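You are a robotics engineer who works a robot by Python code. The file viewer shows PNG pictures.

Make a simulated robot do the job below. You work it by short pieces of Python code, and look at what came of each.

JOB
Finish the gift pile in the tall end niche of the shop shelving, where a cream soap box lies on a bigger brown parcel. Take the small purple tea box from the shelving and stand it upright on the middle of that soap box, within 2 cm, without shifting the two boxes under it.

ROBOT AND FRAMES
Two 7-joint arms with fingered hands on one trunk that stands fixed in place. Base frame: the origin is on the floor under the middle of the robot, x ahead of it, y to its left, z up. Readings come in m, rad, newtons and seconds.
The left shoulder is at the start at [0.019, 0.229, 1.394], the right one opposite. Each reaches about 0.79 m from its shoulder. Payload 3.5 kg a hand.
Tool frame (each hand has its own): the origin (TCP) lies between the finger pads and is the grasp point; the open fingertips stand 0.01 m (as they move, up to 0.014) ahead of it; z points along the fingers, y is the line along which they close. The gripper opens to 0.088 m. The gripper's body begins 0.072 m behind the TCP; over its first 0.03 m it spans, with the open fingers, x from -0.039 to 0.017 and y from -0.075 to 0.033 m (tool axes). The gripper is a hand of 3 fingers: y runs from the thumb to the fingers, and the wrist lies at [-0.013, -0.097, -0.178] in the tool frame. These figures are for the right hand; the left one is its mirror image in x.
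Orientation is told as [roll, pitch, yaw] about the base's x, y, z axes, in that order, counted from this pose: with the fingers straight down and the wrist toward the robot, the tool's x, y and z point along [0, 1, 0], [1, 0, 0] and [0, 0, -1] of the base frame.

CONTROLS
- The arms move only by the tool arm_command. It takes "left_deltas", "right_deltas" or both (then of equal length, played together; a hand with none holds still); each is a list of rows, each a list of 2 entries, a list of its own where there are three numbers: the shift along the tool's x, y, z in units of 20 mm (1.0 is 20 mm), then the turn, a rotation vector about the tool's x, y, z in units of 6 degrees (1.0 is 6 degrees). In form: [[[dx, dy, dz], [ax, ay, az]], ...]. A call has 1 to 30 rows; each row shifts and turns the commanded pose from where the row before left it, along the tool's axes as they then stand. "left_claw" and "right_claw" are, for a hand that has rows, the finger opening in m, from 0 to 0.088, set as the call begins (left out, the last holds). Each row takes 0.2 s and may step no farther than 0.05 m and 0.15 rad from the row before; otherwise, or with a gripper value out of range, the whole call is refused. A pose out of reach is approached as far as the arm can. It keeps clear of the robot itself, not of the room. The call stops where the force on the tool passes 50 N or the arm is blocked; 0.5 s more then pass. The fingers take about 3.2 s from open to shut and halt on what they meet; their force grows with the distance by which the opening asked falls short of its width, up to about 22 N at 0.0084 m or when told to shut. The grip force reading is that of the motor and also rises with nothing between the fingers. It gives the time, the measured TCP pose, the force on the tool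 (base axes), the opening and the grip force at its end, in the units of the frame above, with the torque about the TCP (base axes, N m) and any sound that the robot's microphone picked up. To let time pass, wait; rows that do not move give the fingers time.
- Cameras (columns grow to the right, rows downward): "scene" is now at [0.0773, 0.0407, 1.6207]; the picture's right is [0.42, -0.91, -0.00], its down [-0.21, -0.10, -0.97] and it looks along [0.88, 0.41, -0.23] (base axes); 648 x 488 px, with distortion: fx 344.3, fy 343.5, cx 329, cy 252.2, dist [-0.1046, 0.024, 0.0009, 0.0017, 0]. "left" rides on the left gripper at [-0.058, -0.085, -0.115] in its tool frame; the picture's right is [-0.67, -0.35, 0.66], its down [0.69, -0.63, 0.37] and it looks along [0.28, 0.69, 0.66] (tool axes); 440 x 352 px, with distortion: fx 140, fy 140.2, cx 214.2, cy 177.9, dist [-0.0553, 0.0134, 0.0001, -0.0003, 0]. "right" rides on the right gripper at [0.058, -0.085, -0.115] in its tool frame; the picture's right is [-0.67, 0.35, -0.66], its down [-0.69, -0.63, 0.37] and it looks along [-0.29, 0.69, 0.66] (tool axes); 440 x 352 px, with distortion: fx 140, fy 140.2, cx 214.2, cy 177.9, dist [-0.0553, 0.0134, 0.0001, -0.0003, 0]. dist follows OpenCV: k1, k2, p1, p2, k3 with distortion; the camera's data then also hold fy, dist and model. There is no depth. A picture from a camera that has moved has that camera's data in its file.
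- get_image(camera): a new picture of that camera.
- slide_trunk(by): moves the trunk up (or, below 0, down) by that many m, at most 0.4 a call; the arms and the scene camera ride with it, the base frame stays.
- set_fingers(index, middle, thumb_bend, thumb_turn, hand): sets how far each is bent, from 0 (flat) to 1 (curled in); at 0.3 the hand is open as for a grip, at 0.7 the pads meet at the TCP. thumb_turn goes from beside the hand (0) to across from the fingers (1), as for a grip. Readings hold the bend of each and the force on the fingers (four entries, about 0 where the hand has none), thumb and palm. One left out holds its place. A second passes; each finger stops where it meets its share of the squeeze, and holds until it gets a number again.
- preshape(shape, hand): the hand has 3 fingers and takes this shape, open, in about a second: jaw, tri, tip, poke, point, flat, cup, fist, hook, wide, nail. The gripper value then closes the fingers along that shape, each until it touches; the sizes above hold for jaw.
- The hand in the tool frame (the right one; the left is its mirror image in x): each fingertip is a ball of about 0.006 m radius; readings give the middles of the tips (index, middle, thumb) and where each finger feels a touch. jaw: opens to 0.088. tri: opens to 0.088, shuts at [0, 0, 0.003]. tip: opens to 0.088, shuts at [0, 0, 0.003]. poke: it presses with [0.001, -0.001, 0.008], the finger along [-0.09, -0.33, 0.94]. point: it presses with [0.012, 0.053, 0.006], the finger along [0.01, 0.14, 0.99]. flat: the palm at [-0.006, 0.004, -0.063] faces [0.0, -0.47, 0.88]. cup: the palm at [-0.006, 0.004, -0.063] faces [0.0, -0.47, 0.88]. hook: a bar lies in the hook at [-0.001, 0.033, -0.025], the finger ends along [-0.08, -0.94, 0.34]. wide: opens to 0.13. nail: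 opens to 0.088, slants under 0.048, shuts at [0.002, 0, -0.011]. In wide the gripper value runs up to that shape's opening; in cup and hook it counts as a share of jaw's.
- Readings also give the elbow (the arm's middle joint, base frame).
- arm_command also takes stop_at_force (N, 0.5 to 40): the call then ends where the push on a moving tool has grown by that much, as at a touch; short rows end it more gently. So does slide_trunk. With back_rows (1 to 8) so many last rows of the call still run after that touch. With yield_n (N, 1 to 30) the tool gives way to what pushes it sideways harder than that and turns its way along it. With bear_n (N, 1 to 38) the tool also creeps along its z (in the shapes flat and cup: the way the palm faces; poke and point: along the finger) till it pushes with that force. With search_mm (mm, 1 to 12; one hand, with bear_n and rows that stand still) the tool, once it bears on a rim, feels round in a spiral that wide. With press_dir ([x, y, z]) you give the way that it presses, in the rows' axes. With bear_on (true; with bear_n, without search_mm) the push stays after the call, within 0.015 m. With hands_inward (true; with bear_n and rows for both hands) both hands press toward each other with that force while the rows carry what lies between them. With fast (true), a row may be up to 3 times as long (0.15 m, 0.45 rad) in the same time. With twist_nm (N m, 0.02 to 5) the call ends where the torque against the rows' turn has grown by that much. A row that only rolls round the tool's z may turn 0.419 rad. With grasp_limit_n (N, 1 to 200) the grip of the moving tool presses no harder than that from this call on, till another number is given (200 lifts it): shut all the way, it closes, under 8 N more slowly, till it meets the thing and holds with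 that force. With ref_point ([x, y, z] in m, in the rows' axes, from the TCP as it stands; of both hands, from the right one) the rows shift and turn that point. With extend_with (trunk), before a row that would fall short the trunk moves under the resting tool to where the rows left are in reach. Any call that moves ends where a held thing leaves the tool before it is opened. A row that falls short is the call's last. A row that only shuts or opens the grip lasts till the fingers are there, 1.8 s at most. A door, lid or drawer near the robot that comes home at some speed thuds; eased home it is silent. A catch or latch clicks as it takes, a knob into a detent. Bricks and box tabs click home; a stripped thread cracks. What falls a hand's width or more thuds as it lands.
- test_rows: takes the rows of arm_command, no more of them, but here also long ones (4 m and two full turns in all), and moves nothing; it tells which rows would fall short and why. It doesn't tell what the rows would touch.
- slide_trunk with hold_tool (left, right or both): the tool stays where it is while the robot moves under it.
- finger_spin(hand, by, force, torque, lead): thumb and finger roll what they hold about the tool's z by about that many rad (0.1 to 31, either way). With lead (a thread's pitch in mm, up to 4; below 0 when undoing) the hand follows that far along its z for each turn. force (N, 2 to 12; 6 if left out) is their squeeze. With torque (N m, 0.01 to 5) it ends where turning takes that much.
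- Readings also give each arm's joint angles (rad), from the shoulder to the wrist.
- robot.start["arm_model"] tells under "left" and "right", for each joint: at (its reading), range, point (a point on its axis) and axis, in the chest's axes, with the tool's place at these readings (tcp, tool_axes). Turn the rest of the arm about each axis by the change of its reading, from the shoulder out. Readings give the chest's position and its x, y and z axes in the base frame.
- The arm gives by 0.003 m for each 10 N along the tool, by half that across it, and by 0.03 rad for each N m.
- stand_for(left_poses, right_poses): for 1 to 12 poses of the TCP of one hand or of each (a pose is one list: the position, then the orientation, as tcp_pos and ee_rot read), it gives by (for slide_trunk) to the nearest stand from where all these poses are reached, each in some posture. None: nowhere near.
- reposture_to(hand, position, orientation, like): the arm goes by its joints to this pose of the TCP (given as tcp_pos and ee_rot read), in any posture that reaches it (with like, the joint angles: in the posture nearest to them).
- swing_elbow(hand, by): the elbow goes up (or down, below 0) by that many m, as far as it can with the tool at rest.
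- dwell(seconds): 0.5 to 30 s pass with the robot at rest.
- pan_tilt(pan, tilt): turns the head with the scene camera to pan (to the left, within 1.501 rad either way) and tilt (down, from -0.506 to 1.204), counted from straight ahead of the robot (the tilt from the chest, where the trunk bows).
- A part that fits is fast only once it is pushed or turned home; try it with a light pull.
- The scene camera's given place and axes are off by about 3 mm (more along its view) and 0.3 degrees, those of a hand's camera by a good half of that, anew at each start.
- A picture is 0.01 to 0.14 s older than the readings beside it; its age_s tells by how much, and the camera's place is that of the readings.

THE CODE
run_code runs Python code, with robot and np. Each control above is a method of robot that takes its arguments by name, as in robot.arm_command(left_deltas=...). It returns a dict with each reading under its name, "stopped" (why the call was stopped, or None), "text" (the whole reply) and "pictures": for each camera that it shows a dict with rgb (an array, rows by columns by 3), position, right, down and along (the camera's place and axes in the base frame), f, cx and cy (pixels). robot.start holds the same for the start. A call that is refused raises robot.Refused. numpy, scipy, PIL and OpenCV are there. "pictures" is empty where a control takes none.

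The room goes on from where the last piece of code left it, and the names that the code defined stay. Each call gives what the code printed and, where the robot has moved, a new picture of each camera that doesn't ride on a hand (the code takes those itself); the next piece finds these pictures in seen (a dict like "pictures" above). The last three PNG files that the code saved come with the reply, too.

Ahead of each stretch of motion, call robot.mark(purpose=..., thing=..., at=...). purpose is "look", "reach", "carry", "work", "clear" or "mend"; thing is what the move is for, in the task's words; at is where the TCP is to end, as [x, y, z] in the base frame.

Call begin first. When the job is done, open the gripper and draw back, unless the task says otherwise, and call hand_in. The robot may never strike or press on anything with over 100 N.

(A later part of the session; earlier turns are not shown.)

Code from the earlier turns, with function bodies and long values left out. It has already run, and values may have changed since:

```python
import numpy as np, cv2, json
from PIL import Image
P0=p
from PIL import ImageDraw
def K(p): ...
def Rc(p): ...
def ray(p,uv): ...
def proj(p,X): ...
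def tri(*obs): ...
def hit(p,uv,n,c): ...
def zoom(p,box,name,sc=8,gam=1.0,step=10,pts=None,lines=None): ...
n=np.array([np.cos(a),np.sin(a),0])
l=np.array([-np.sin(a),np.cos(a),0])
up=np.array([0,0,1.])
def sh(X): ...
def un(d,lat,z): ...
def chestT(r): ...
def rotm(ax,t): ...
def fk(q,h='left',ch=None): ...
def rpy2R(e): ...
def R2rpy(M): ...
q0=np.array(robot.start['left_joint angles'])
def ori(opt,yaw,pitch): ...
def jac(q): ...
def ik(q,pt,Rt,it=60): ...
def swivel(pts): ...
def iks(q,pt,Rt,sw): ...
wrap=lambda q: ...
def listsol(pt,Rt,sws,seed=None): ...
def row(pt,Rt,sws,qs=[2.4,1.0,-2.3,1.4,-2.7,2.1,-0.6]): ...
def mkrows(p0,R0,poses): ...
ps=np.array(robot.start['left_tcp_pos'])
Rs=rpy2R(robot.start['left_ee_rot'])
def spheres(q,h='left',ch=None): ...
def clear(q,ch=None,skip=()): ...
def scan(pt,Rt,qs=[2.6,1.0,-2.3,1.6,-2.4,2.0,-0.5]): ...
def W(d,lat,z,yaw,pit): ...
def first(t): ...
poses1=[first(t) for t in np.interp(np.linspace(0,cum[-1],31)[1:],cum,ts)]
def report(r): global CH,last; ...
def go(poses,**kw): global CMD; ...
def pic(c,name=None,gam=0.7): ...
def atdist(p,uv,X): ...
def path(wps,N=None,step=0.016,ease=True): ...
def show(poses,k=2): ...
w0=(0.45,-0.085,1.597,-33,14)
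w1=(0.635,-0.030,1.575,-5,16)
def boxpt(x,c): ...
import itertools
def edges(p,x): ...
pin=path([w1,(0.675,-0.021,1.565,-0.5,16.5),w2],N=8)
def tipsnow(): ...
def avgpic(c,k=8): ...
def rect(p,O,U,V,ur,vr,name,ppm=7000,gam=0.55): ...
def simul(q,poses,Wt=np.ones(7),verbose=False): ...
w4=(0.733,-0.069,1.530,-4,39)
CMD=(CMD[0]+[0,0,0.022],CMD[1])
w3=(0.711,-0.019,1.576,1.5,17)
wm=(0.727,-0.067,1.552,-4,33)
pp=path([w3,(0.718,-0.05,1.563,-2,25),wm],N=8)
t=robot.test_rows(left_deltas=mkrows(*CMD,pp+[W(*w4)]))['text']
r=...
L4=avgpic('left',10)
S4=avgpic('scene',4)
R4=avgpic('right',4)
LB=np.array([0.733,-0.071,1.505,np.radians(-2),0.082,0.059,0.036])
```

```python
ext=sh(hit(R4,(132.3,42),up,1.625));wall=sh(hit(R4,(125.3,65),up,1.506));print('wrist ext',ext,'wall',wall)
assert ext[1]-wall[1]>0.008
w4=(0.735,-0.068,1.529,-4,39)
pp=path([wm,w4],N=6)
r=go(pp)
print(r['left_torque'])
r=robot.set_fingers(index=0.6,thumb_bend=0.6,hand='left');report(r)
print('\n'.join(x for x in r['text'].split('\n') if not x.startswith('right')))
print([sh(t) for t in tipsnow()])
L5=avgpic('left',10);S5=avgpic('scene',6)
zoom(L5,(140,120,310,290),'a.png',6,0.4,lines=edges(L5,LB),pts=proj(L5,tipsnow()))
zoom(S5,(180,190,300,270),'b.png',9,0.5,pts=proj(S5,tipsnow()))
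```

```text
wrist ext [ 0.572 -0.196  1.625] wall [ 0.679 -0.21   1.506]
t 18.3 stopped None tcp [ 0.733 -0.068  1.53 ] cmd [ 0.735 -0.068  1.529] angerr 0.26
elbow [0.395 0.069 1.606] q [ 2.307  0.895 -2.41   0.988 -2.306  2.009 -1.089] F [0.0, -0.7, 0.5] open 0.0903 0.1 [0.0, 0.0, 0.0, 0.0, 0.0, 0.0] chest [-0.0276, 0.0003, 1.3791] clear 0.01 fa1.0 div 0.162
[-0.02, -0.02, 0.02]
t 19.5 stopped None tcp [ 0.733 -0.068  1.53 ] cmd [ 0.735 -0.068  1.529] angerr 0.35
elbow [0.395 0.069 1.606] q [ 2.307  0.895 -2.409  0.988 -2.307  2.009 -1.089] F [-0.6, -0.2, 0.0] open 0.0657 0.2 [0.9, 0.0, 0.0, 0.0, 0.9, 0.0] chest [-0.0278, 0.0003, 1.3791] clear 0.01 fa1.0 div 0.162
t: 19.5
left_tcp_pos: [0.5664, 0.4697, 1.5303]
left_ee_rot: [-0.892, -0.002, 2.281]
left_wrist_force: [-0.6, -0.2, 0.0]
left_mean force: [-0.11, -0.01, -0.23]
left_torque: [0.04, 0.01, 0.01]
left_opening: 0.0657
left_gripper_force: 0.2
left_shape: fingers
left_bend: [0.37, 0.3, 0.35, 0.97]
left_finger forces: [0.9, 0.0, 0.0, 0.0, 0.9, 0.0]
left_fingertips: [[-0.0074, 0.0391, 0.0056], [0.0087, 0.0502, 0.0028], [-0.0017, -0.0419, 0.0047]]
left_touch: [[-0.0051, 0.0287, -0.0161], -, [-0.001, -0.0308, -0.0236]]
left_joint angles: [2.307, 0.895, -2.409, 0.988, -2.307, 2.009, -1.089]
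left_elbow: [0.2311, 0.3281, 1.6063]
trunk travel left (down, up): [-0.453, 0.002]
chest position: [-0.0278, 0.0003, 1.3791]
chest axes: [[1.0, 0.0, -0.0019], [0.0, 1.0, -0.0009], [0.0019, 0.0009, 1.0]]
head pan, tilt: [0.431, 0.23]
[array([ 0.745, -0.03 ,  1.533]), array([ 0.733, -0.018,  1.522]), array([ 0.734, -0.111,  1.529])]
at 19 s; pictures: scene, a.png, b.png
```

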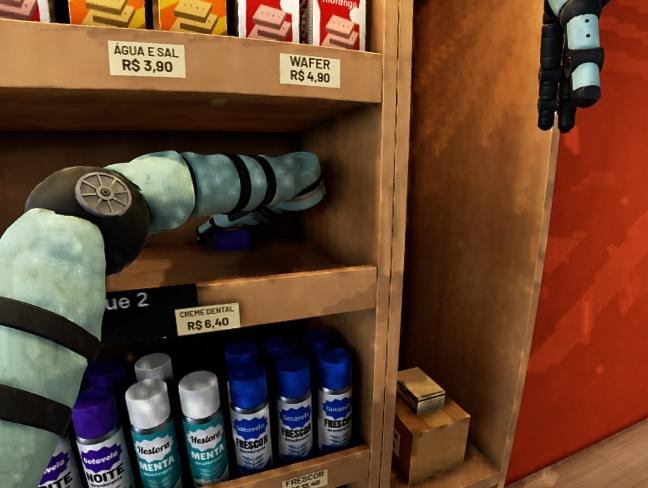

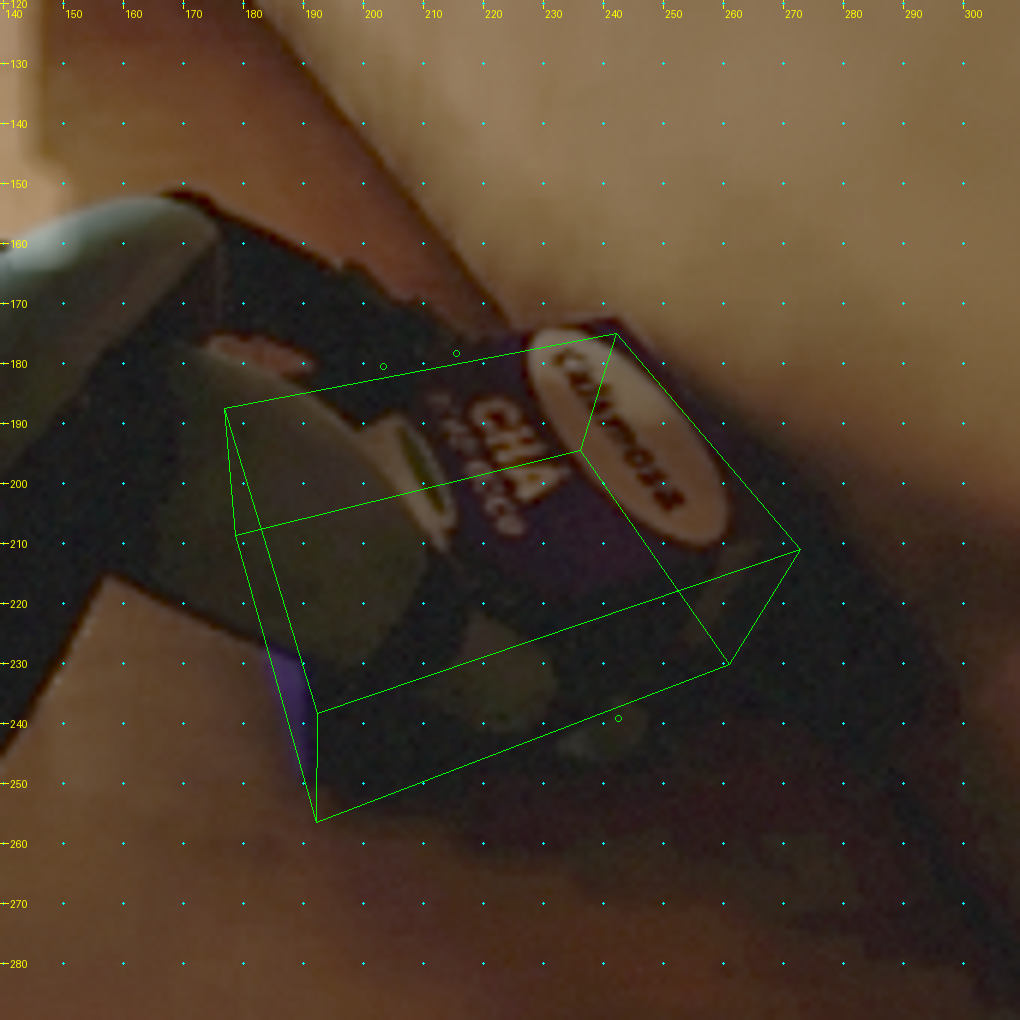

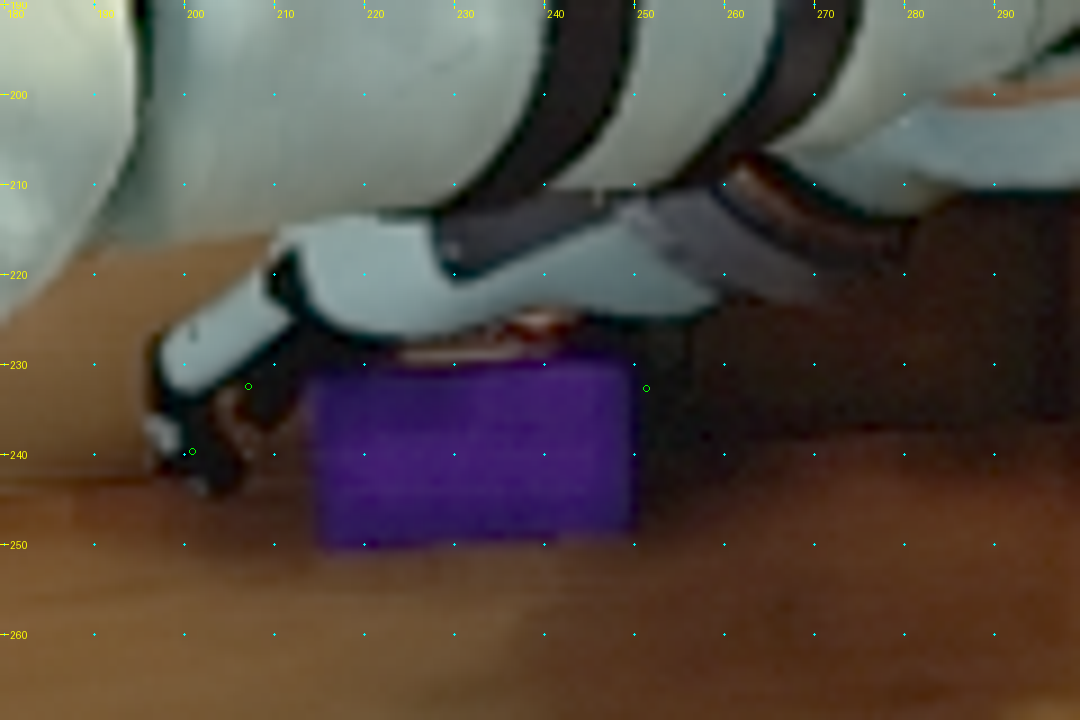

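```python
def W(d,lat,z,yaw,pit,roll=0): return un(d,lat,z),ori('A',yaw,pit)@rotm([0,0,1],np.radians(roll))
def fing(r):
    print('bend',r['left_bend'],'tips',r['left_fingertips'],'touch',r.get('left_touch'),'forces',r['left_finger forces'],'meanF',r.get('left_mean force'))
    print('tips world',[sh(t) for t in tipsnow()])
    extra=[x for x in r['text'].split('\n') if not x.startswith(('right','left','t:','chest','trunk','head'))]
    if extra:print(extra)
w5=(0.730,-0.068,1.535,-4,40,-4.5)
robot.mark(purpose='mend',thing='small purple tea box (fallen on its back)',at=W(*w5)[0].tolist())
r=robot.set_fingers(index=0.35,thumb_bend=0.33,hand='left')
r=go(path([w4+(0,),w5],N=3),grasp_limit_n=7)
r=robot.set_fingers(index=0.6,thumb_bend=0.6,hand='left');report(r);fing(r)
L6=avgpic('left',10);S6=avgpic('scene',6)
LB=np.array([0.732,-0.071,1.509,np.radians(-2),0.085,0.0595,0.035])
zoom(L6,(140,120,310,290),'a.png',6,0.4,lines=edges(L6,LB),pts=proj(L6,tipsnow()))
zoom(S6,(180,190,300,270),'b.png',9,0.5,pts=proj(S6,tipsnow()))
```

```text
t 21.9 stopped None tcp [ 0.727 -0.069  1.536] cmd [ 0.73  -0.068  1.535] angerr 0.18
elbow [0.399 0.068 1.603] q [ 2.278  0.899 -2.321  0.918 -2.374  2.119 -1.148] F [0.0, 0.2, -0.3] open 0.0707 0.0 [0.1, 0.1, 0.0, 0.1, 0.1, 0.1] chest [-0.0278, 0.0001, 1.379] clear 0.01 fa1.0 div 0.164
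t 23.0 stopped None tcp [ 0.727 -0.069  1.535] cmd [ 0.73  -0.068  1.535] angerr 0.17
elbow [0.399 0.068 1.603] q [ 2.278  0.899 -2.321  0.92  -2.374  2.117 -1.147] F [0.1, 0.4, 0.7] open 0.0556 6.1 [6.2, 0.0, 0.0, 0.1, 6.2, 0.1] chest [-0.0277, 0.0004, 1.379] clear 0.01 fa1.0 div 0.165
bend [0.38, 0.3, 0.38, 0.98] tips [[-0.0059, 0.0369, 0.0058], [0.0087, 0.0502, 0.0028], [-0.0022, -0.0332, 0.0039]] touch [[-0.0061, 0.03, -0.0104], None, [-0.0025, -0.0294, 0.004]] forces [6.2, 0.0, 0.0, 0.1, 6.2, 0.1] meanF [0.04, 0.06, 0.07]
tips world [array([ 0.736, -0.032,  1.534]), array([ 0.725, -0.019,  1.524]), array([ 0.731, -0.102,  1.536])]
at 23 s; pictures: scene, a.png, b.png
```

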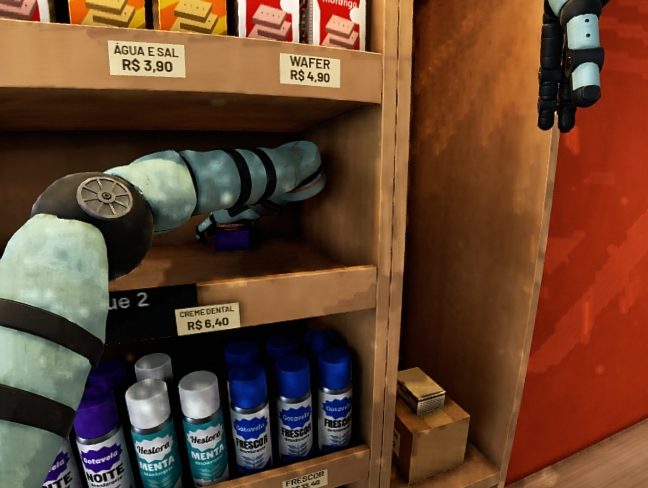

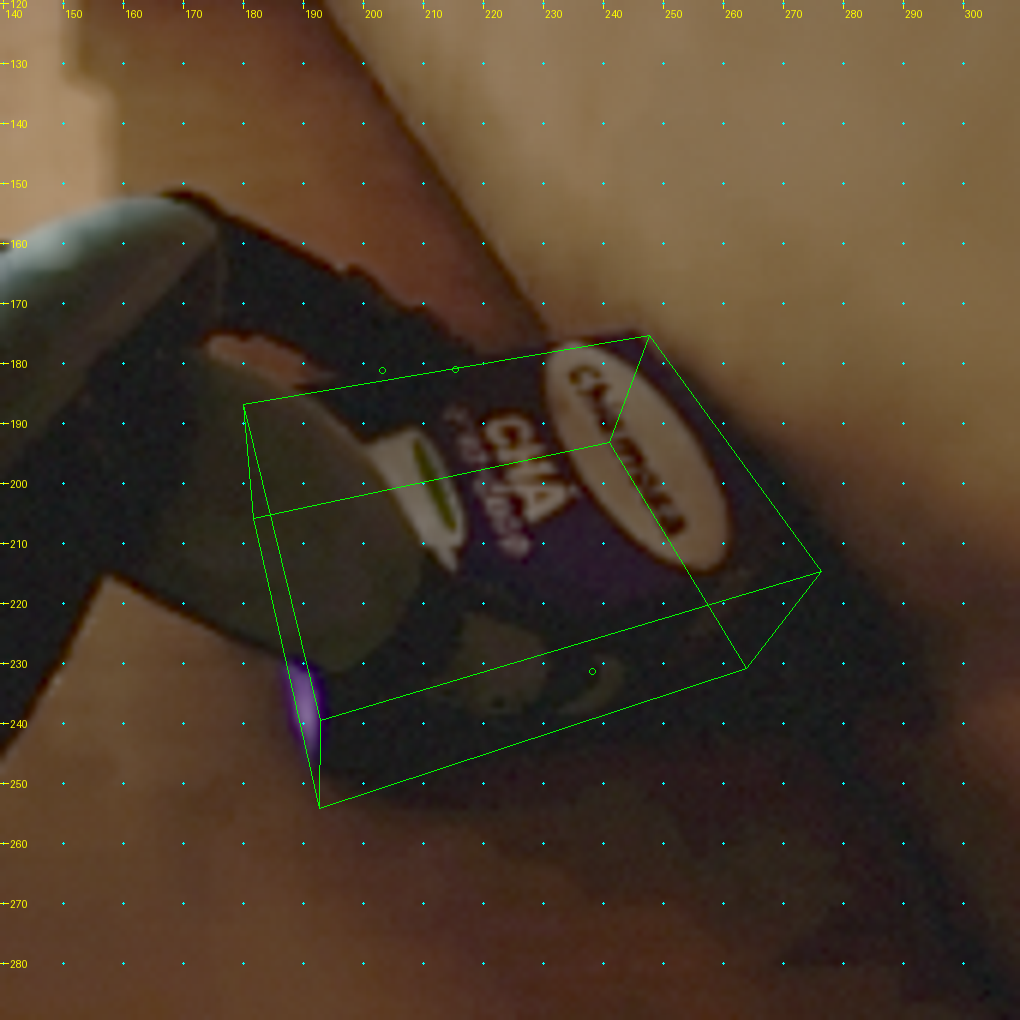

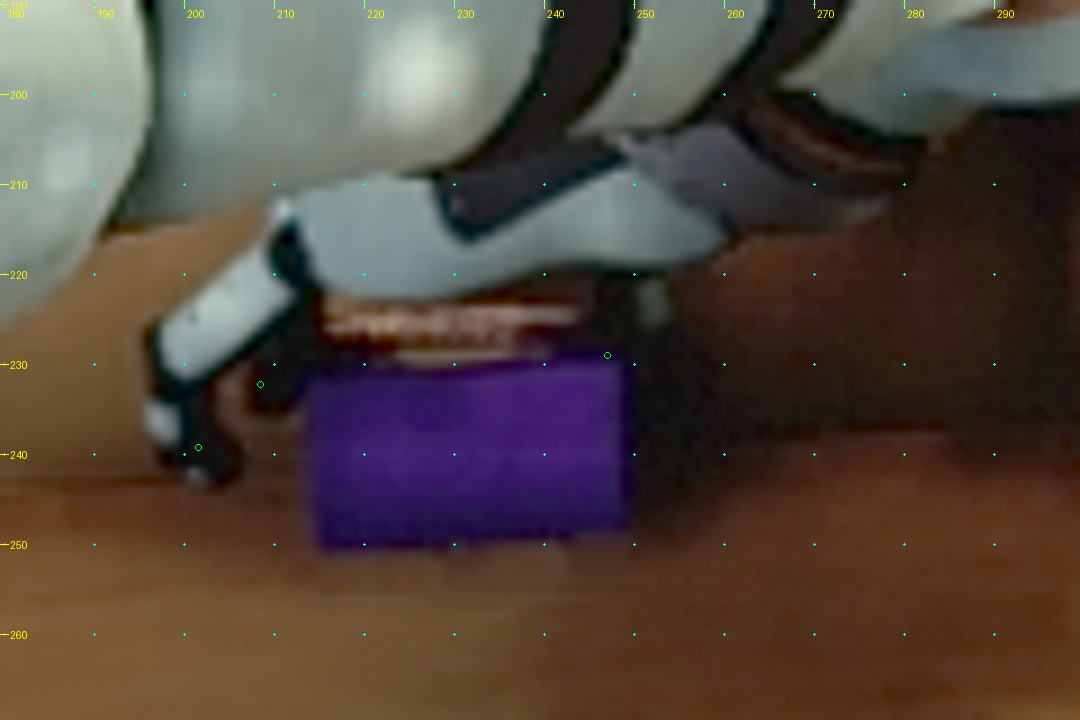

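```python
w6=(0.714,-0.02,1.600,-2,5,-4.5)
pp=path([w5,(0.722,-0.062,1.556,-4,30,-4.5),(0.716,-0.04,1.582,-3,16,-4.5),w6],N=14)
simul(last['left_joint angles'],pp+path([w6,(0.727,-0.02,1.6,-2,5,-4.5),(0.735,-0.02,1.575,-2,10,-4.5),(0.752,-0.02,1.556,-2,15,-4.5)],N=6),verbose=True)
scan(*W(*w6))
print(robot.test_rows(left_deltas=mkrows(*CMD,pp))['text'])
```

```text
[ 0.729 -0.068  1.538] sw 42 el [0.403 0.067 1.603] wr [ 0.58  -0.155  1.645] [ 2.273  0.908 -2.316  0.934 -2.387  2.1   -1.113] 0.0000 0.011 fa1.0 div 0.166
   [ 0.727 -0.067  1.542] sw 43 el [0.401 0.072 1.606] wr [ 0.575 -0.154  1.644] [ 2.291  0.922 -2.319  0.977 -2.408  2.095 -1.07 ] 0.0000 0.012 fa1.0 div 0.165
   [ 0.725 -0.065  1.547] sw 43 el [0.4   0.078 1.61 ] wr [ 0.568 -0.152  1.643] [ 2.311  0.937 -2.323  1.026 -2.435  2.089 -1.02 ] 0.0000 0.014 fa1.0 div 0.165
   [ 0.723 -0.063  1.553] sw 43 el [0.398 0.085 1.613] wr [ 0.562 -0.15   1.642] [ 2.332  0.954 -2.33   1.078 -2.467  2.084 -0.966] 0.0000 0.012 cam2 upper 0.164
   [ 0.721 -0.061  1.559] sw 43 el [0.397 0.091 1.617] wr [ 0.556 -0.147  1.639] [ 2.353  0.972 -2.338  1.13  -2.502  2.079 -0.91 ] 0.0000 0.01 cam2 upper 0.164
   [ 0.72  -0.057  1.565] sw 43 el [0.396 0.098 1.62 ] wr [ 0.551 -0.143  1.637] [ 2.375  0.99  -2.35   1.182 -2.54   2.077 -0.854] 0.0000 0.008 cam2 upper 0.164
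   [ 0.718 -0.051  1.571] sw 43 el [0.394 0.105 1.623] wr [ 0.546 -0.138  1.633] [ 2.397  1.008 -2.365  1.232 -2.581  2.077 -0.8  ] 0.0000 0.007 cam2 upper 0.164
   [ 0.717 -0.046  1.576] sw 43 el [0.393 0.112 1.625] wr [ 0.542 -0.133  1.63 ] [ 2.418  1.025 -2.383  1.278 -2.623  2.079 -0.748] 0.0000 0.006 cam2 upper 0.164
   [ 0.716 -0.04   1.582] sw 43 el [0.392 0.118 1.627] wr [ 0.539 -0.129  1.626] [ 2.436  1.04  -2.4    1.319 -2.664  2.081 -0.7  ] 0.0000 0.006 cam2 upper 0.164
   [ 0.715 -0.035  1.587] sw 43 el [0.391 0.123 1.629] wr [ 0.536 -0.124  1.623] [ 2.451  1.053 -2.418  1.353 -2.704  2.084 -0.655] 0.0000 0.007 cam2 upper 0.164
   [ 0.715 -0.03   1.591] sw 43 el [0.39  0.128 1.63 ] wr [ 0.535 -0.12   1.619] [ 2.465  1.064 -2.435  1.383 -2.741  2.088 -0.616] 0.0000 0.007 cam2 upper 0.164
   [ 0.714 -0.026  1.595] sw 43 el [0.389 0.131 1.631] wr [ 0.534 -0.117  1.615] [ 2.476  1.073 -2.45   1.408 -2.774  2.092 -0.582] 0.0000 0.008 cam2 upper 0.164
   [ 0.714 -0.023  1.598] sw 43 el [0.389 0.134 1.631] wr [ 0.533 -0.114  1.613] [ 2.484  1.08  -2.464  1.426 -2.801  2.095 -0.555] 0.0000 0.009 cam2 upper 0.165
   [ 0.714 -0.02   1.6  ] sw 42 el [0.389 0.136 1.632] wr [ 0.533 -0.111  1.61 ] [ 2.49   1.085 -2.474  1.439 -2.821  2.098 -0.535] 0.0000 0.01 cam2 upper 0.165
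   [ 0.724 -0.02   1.6  ] sw 43 el [0.393 0.133 1.627] wr [ 0.542 -0.111  1.61 ] [ 2.463  1.084 -2.46   1.399 -2.817  2.07  -0.537] 0.0000 0.01 cam2 upper 0.166
   [ 0.73  -0.02   1.597] sw 43 el [0.396 0.131 1.624] wr [ 0.549 -0.111  1.609] [ 2.442  1.084 -2.449  1.374 -2.808  2.052 -0.541] 0.0000 0.012 cam2 upper 0.167
   [ 0.733 -0.02   1.581] sw 44 el [0.4   0.131 1.62 ] wr [ 0.553 -0.111  1.603] [ 2.421  1.09  -2.435  1.371 -2.776  2.047 -0.56 ] 0.0000 0.021 cam2 upper 0.169
   [ 0.739 -0.02   1.569] sw 44 el [0.404 0.129 1.616] wr [ 0.56  -0.111  1.599] [ 2.394  1.092 -2.418  1.349 -2.744  2.033 -0.583] 0.0000 0.028 cam2 upper 0.171
   [ 0.746 -0.02   1.561] sw 45 el [0.408 0.126 1.611] wr [ 0.569 -0.111  1.598] [ 2.364  1.091 -2.4    1.311 -2.715  2.011 -0.607] 0.0000 0.032 cam2 upper 0.172
   [ 0.752 -0.02   1.556] sw 45 el [0.411 0.124 1.607] wr [ 0.576 -0.111  1.597] [ 2.341  1.088 -2.386  1.279 -2.694  1.994 -0.627] 0.0000 0.028 el lip 0.173
   39 el [0.382 0.131 1.638] wr [ 0.533 -0.111  1.61 ] [ 2.52   1.053 -2.541  1.437 -2.744  2.043 -0.484] (np.float64(0.01), 'cam2', 'upper', np.float64(0.16))
   42 el [0.388 0.136 1.633] wr [ 0.533 -0.111  1.61 ] [ 2.495  1.081 -2.483  1.439 -2.81   2.091 -0.528] (np.float64(0.01), 'cam2', 'upper', np.float64(0.164))
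every row is in reach
left fingertips at the last pose, as now bent (base frame): [[0.496, 0.52, 1.604], [0.485, 0.526, 1.588], [0.543, 0.468, 1.606]]
at 23 s; pictures: scene
```

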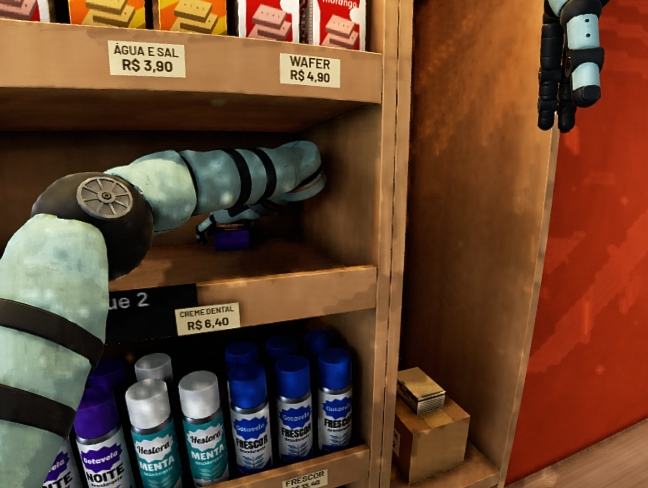

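```python
robot.mark(purpose='mend',thing='small purple tea box (stand it up again)',at=W(*w6)[0].tolist())
r=go(pp,grasp_limit_n=5);fing(r)
L7=avgpic('left',10);S7=avgpic('scene',6)
# box model in the hand: 6-dof pose, axes: X = out of the back face, Y = left, Z = top
BD=np.array([0.035,0.0595,0.085])
def tool(r): return np.array(r['left_tcp_pos']),rpy2R(r['left_ee_rot'])
def bpt(c,Rb,k): return c+Rb@(np.array(k)*BD/2)
def bedges(p,c,Rb):
    C=list(itertools.product((-1,1),repeat=3))
    return [(proj(p,bpt(c,Rb,a))[0],proj(p,bpt(c,Rb,b))[0]) for a,b in itertools.combinations(C,2) if sum(i!=j for i,j in zip(a,b))==1]
cb=un(0.731,-0.069,1.5265);Rb=rotm(up,np.radians(-2))@np.array([-up,l,n]).T
pg,Rg=un(0.727,-0.069,1.535),W(*w5)[1]
cH,RH=Rg.T@(cb-pg),Rg.T@Rb
pc,Rm=tool(last);cb,Rb=pc+Rm@cH,Rm@RH
zoom(L7,(140,120,310,290),'a.png',6,0.45,lines=bedges(L7,cb,Rb),pts=proj(L7,tipsnow()))
zoom(S7,(150,170,270,260),'b.png',9,0.5,lines=bedges(S7,cb,Rb))
zoom(L7,(0,0,440,352),'l.png',3,0.5,step=40)
```

```text
t 26.3 stopped None tcp [ 0.71  -0.02   1.603] cmd [ 0.714 -0.02   1.6  ] angerr 0.16
elbow [0.382 0.139 1.636] q [ 2.51   1.075 -2.487  1.445 -2.81   2.103 -0.538] F [-0.5, 1.6, -0.6] open 0.0561 4.8 [5.0, 0.0, 0.0, 0.0, 5.1, 0.1] chest [-0.028, 0.0004, 1.379] clear 0.005 cam2 upper 0.163
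bend [0.39, 0.3, 0.38, 0.98] tips [[-0.0059, 0.0369, 0.0058], [0.0087, 0.0502, 0.0028], [-0.0011, -0.0337, 0.0038]] touch [[-0.0059, 0.03, -0.0089], None, [-0.0026, -0.0292, 0.0038]] forces [5.0, 0.0, 0.0, 0.0, 5.1, 0.1] meanF None
tips world [array([0.718, 0.017, 1.605]), array([0.714, 0.029, 1.59 ]), array([ 0.713, -0.054,  1.606])]
at 26 s; pictures: scene, a.png, b.png, l.png
```

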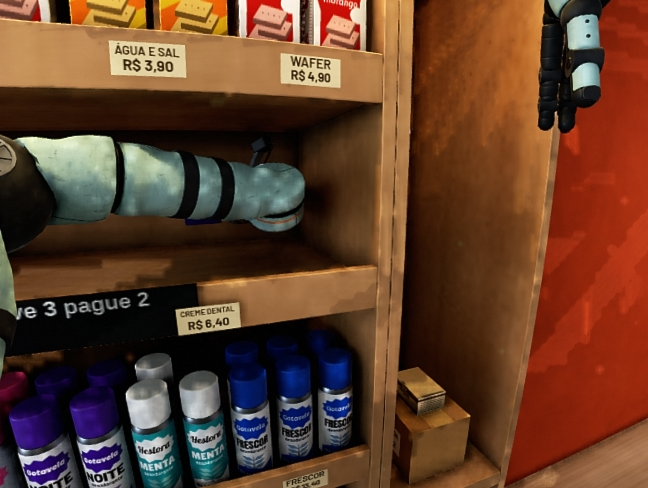

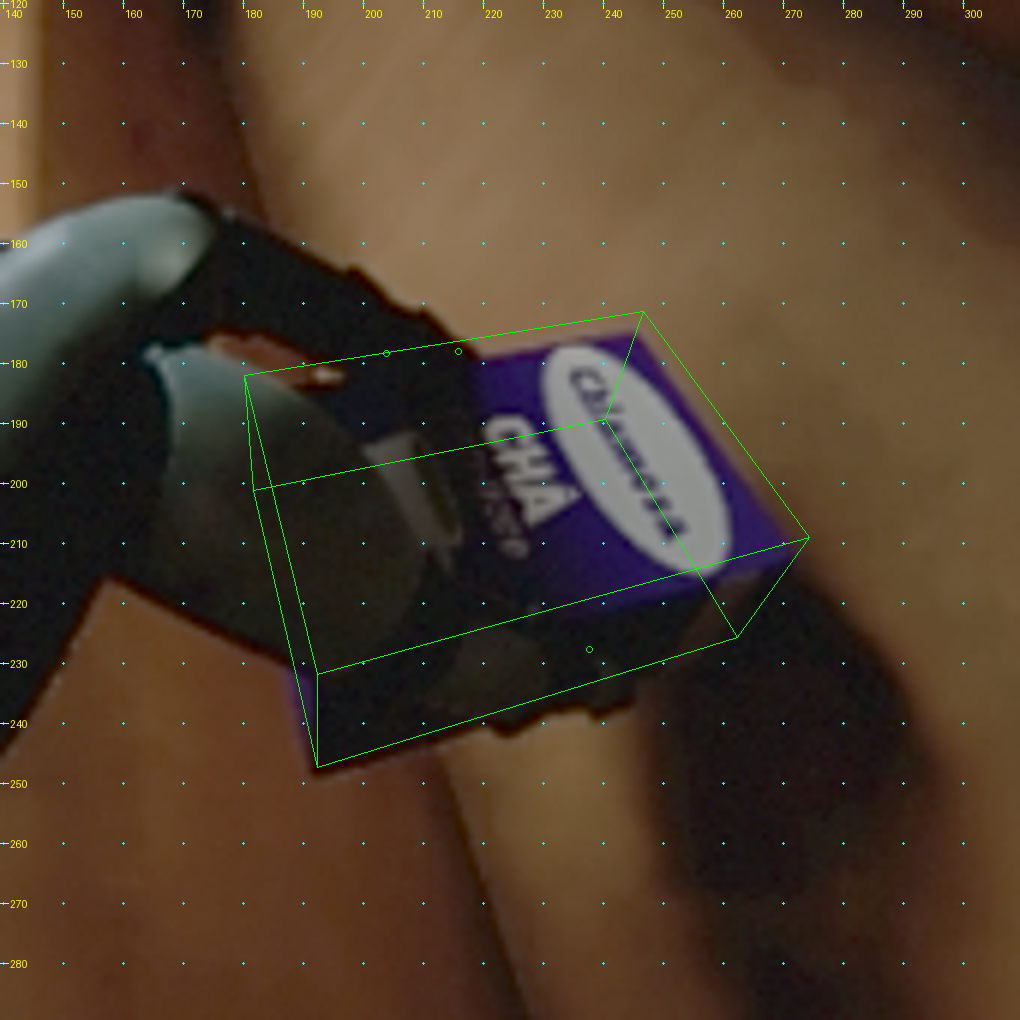

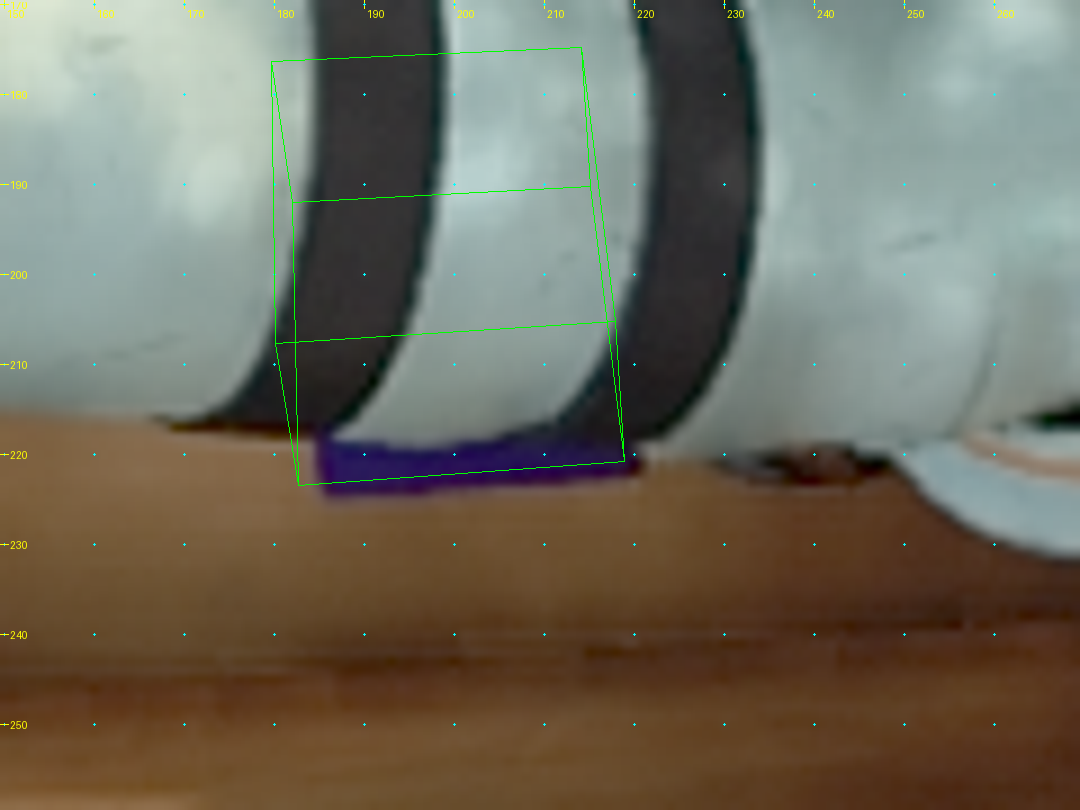

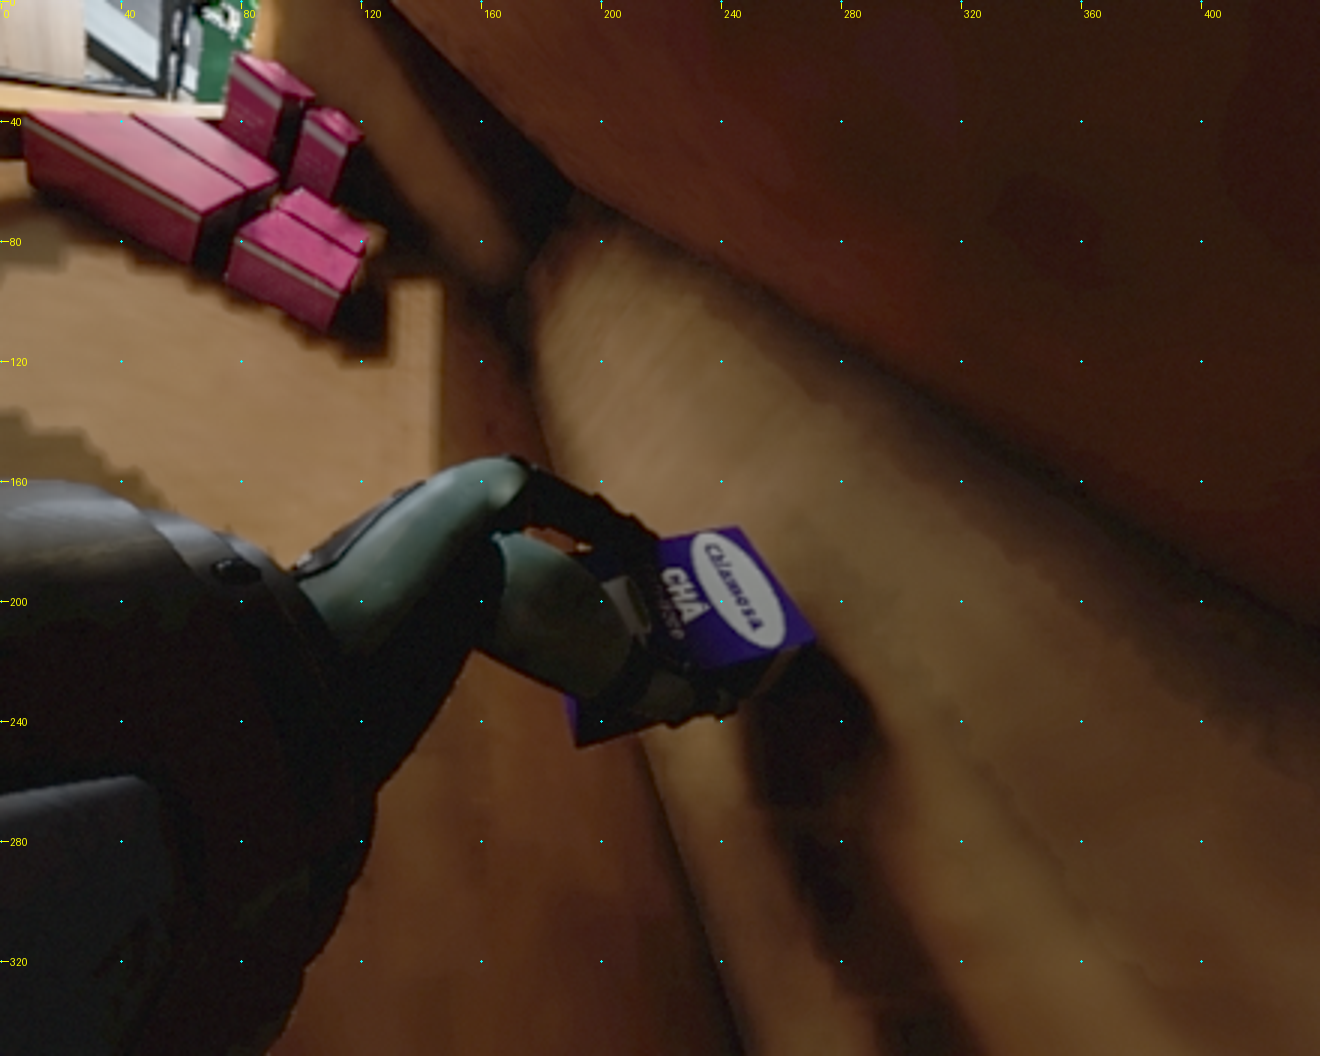

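```python
ds=np.cumsum([0.003,0.003,0.002]+[0.0011]*14)
pp=[W(w6[0]+d,*w6[1:]) for d in ds]
robot.mark(purpose='mend',thing='small purple tea box (roll it upright on the back panel)',at=un(0.75,-0.02,1.556).tolist())
r=go(pp,stop_at_force=2.0,grasp_limit_n=4);fing(r);print(r['text'][:400]);print(sh(r['left_wrist_force']))
L8=avgpic('left',10)
zoom(L8,(140,120,310,290),'a.png',6,0.45)
```

```text
t 29.6 stopped stopped in row 14 (left hand): the force on the tool changed by as much as was asked; the commanded pose now lies on the row's line, as far along as the tool got tcp [ 0.728 -0.02   1.602] cmd [ 0.737 -0.02   1.6  ] angerr 0.2
elbow [0.391 0.13  1.626] q [ 2.463  1.072 -2.464  1.372 -2.801  2.053 -0.541] F [-0.4, -0.2, -0.4] open 0.0567 5.3 [5.5, 0.0, 0.1, 0.0, 5.7, 0.0] chest [-0.0281, 0.0002, 1.379] clear 0.005 cam2 upper 0.165
bend [0.39, 0.3, 0.38, 0.98] tips [[-0.0075, 0.0361, 0.0065], [0.0087, 0.0502, 0.0028], [-0.0013, -0.036, 0.0041]] touch [[-0.0064, 0.0284, -0.0092], None, [-0.0012, -0.0311, 0.0006]] forces [5.5, 0.0, 0.1, 0.0, 5.7, 0.0] meanF None
tips world [array([0.736, 0.016, 1.606]), array([0.731, 0.029, 1.589]), array([ 0.731, -0.056,  1.606])]
["stopped in row 14 (left hand): the force on the tool changed by as much as was asked; the commanded pose now lies on the row's line, as far along as the tool got"]
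t: 29.6
left_tcp_pos: [0.529, 0.5005, 1.602]
left_ee_rot: [-1.486, 0.079, 2.33]
left_wrist_force: [-0.4, -0.2, -0.4]
left_torque: [-0.02, -0.01, 0.06]
left_opening: 0.0567
left_gripper_force: 5.3
left_shape: fingers
left_bend: [0.39, 0.3, 0.38, 0.98]
left_finger forces: [5.5, 0.0, 0.1, 0.0, 5.7, 0.0]
left_fingertips: [[-0.0075, 0.0361, 0.0065], [0.0087, 0.0502, 0.0028], [-0.0013, -0.036, 0.0041]]

[-0.424  0.141 -0.4  ]
at 30 s; pictures: scene, a.png
```

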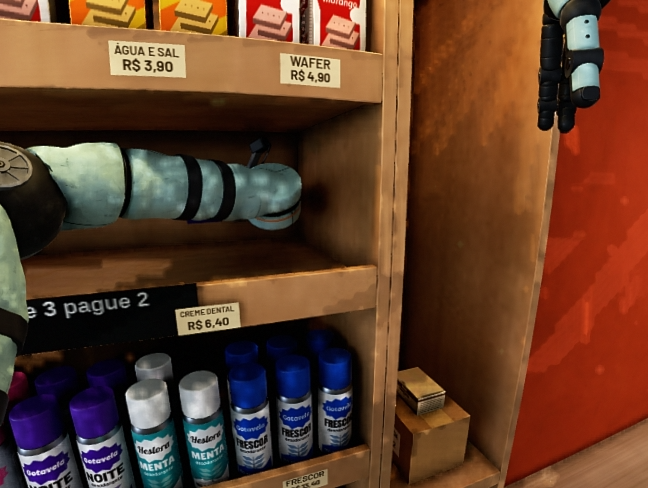

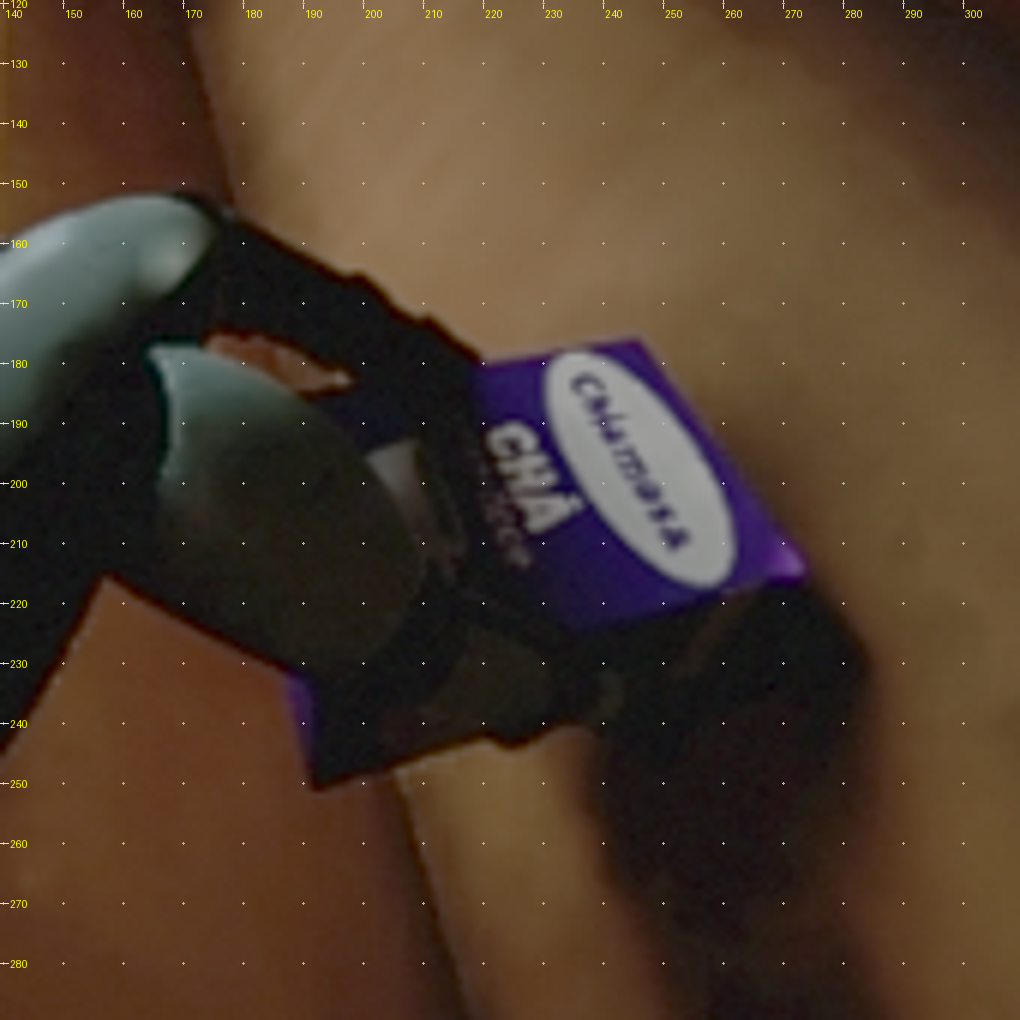

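```python
w7=(0.7315,-0.02,1.600,-2,5,-4.5);CMD=W(*w7)
def arc(phi):
    f=np.radians(phi);return (w7[0]+0.002+0.053*(1-np.cos(f))+0.0015*phi/55,-0.02,w7[2]-0.053*np.sin(f),-2+1.5*phi/55,5+9*phi/55,-4.5)
pp=[W(*arc(p)) for p in[0.5,2,4.5,7.5,11,14.5,18,22,26,30,33,35]]
r=go(pp,stop_at_force=10);fing(r);print(sh(r['left_wrist_force']))
L9=avgpic('left',10);S9=avgpic('scene',6)
zoom(L9,(140,120,310,290),'a.png',6,0.45)
zoom(S9,(150,170,270,260),'b.png',9,0.5)
```

```text
t 32.5 stopped None tcp [ 0.742 -0.02   1.571] cmd [ 0.744 -0.02   1.57 ] angerr 0.16
elbow [0.402 0.126 1.618] q [ 2.398  1.07  -2.436  1.326 -2.731  2.032 -0.576] F [-1.5, 0.1, -1.1] open 0.0566 4.4 [4.7, 0.0, 0.1, 0.0, 4.4, 0.0] chest [-0.0289, 0.0013, 1.3785] clear 0.024 cam2 upper 0.169
bend [0.39, 0.3, 0.39, 0.98] tips [[-0.0075, 0.0361, 0.0065], [0.0087, 0.0502, 0.0028], [-0.0013, -0.036, 0.0041]] touch [[-0.0062, 0.0282, -0.0095], None, [-0.0018, -0.0313, 0.0006]] forces [4.7, 0.0, 0.1, 0.0, 4.4, 0.0] meanF None
tips world [array([0.75 , 0.017, 1.574]), array([0.743, 0.03 , 1.558]), array([ 0.746, -0.056,  1.574])]
[-0.99   1.131 -1.1  ]
at 32 s; pictures: scene, a.png, b.png
```

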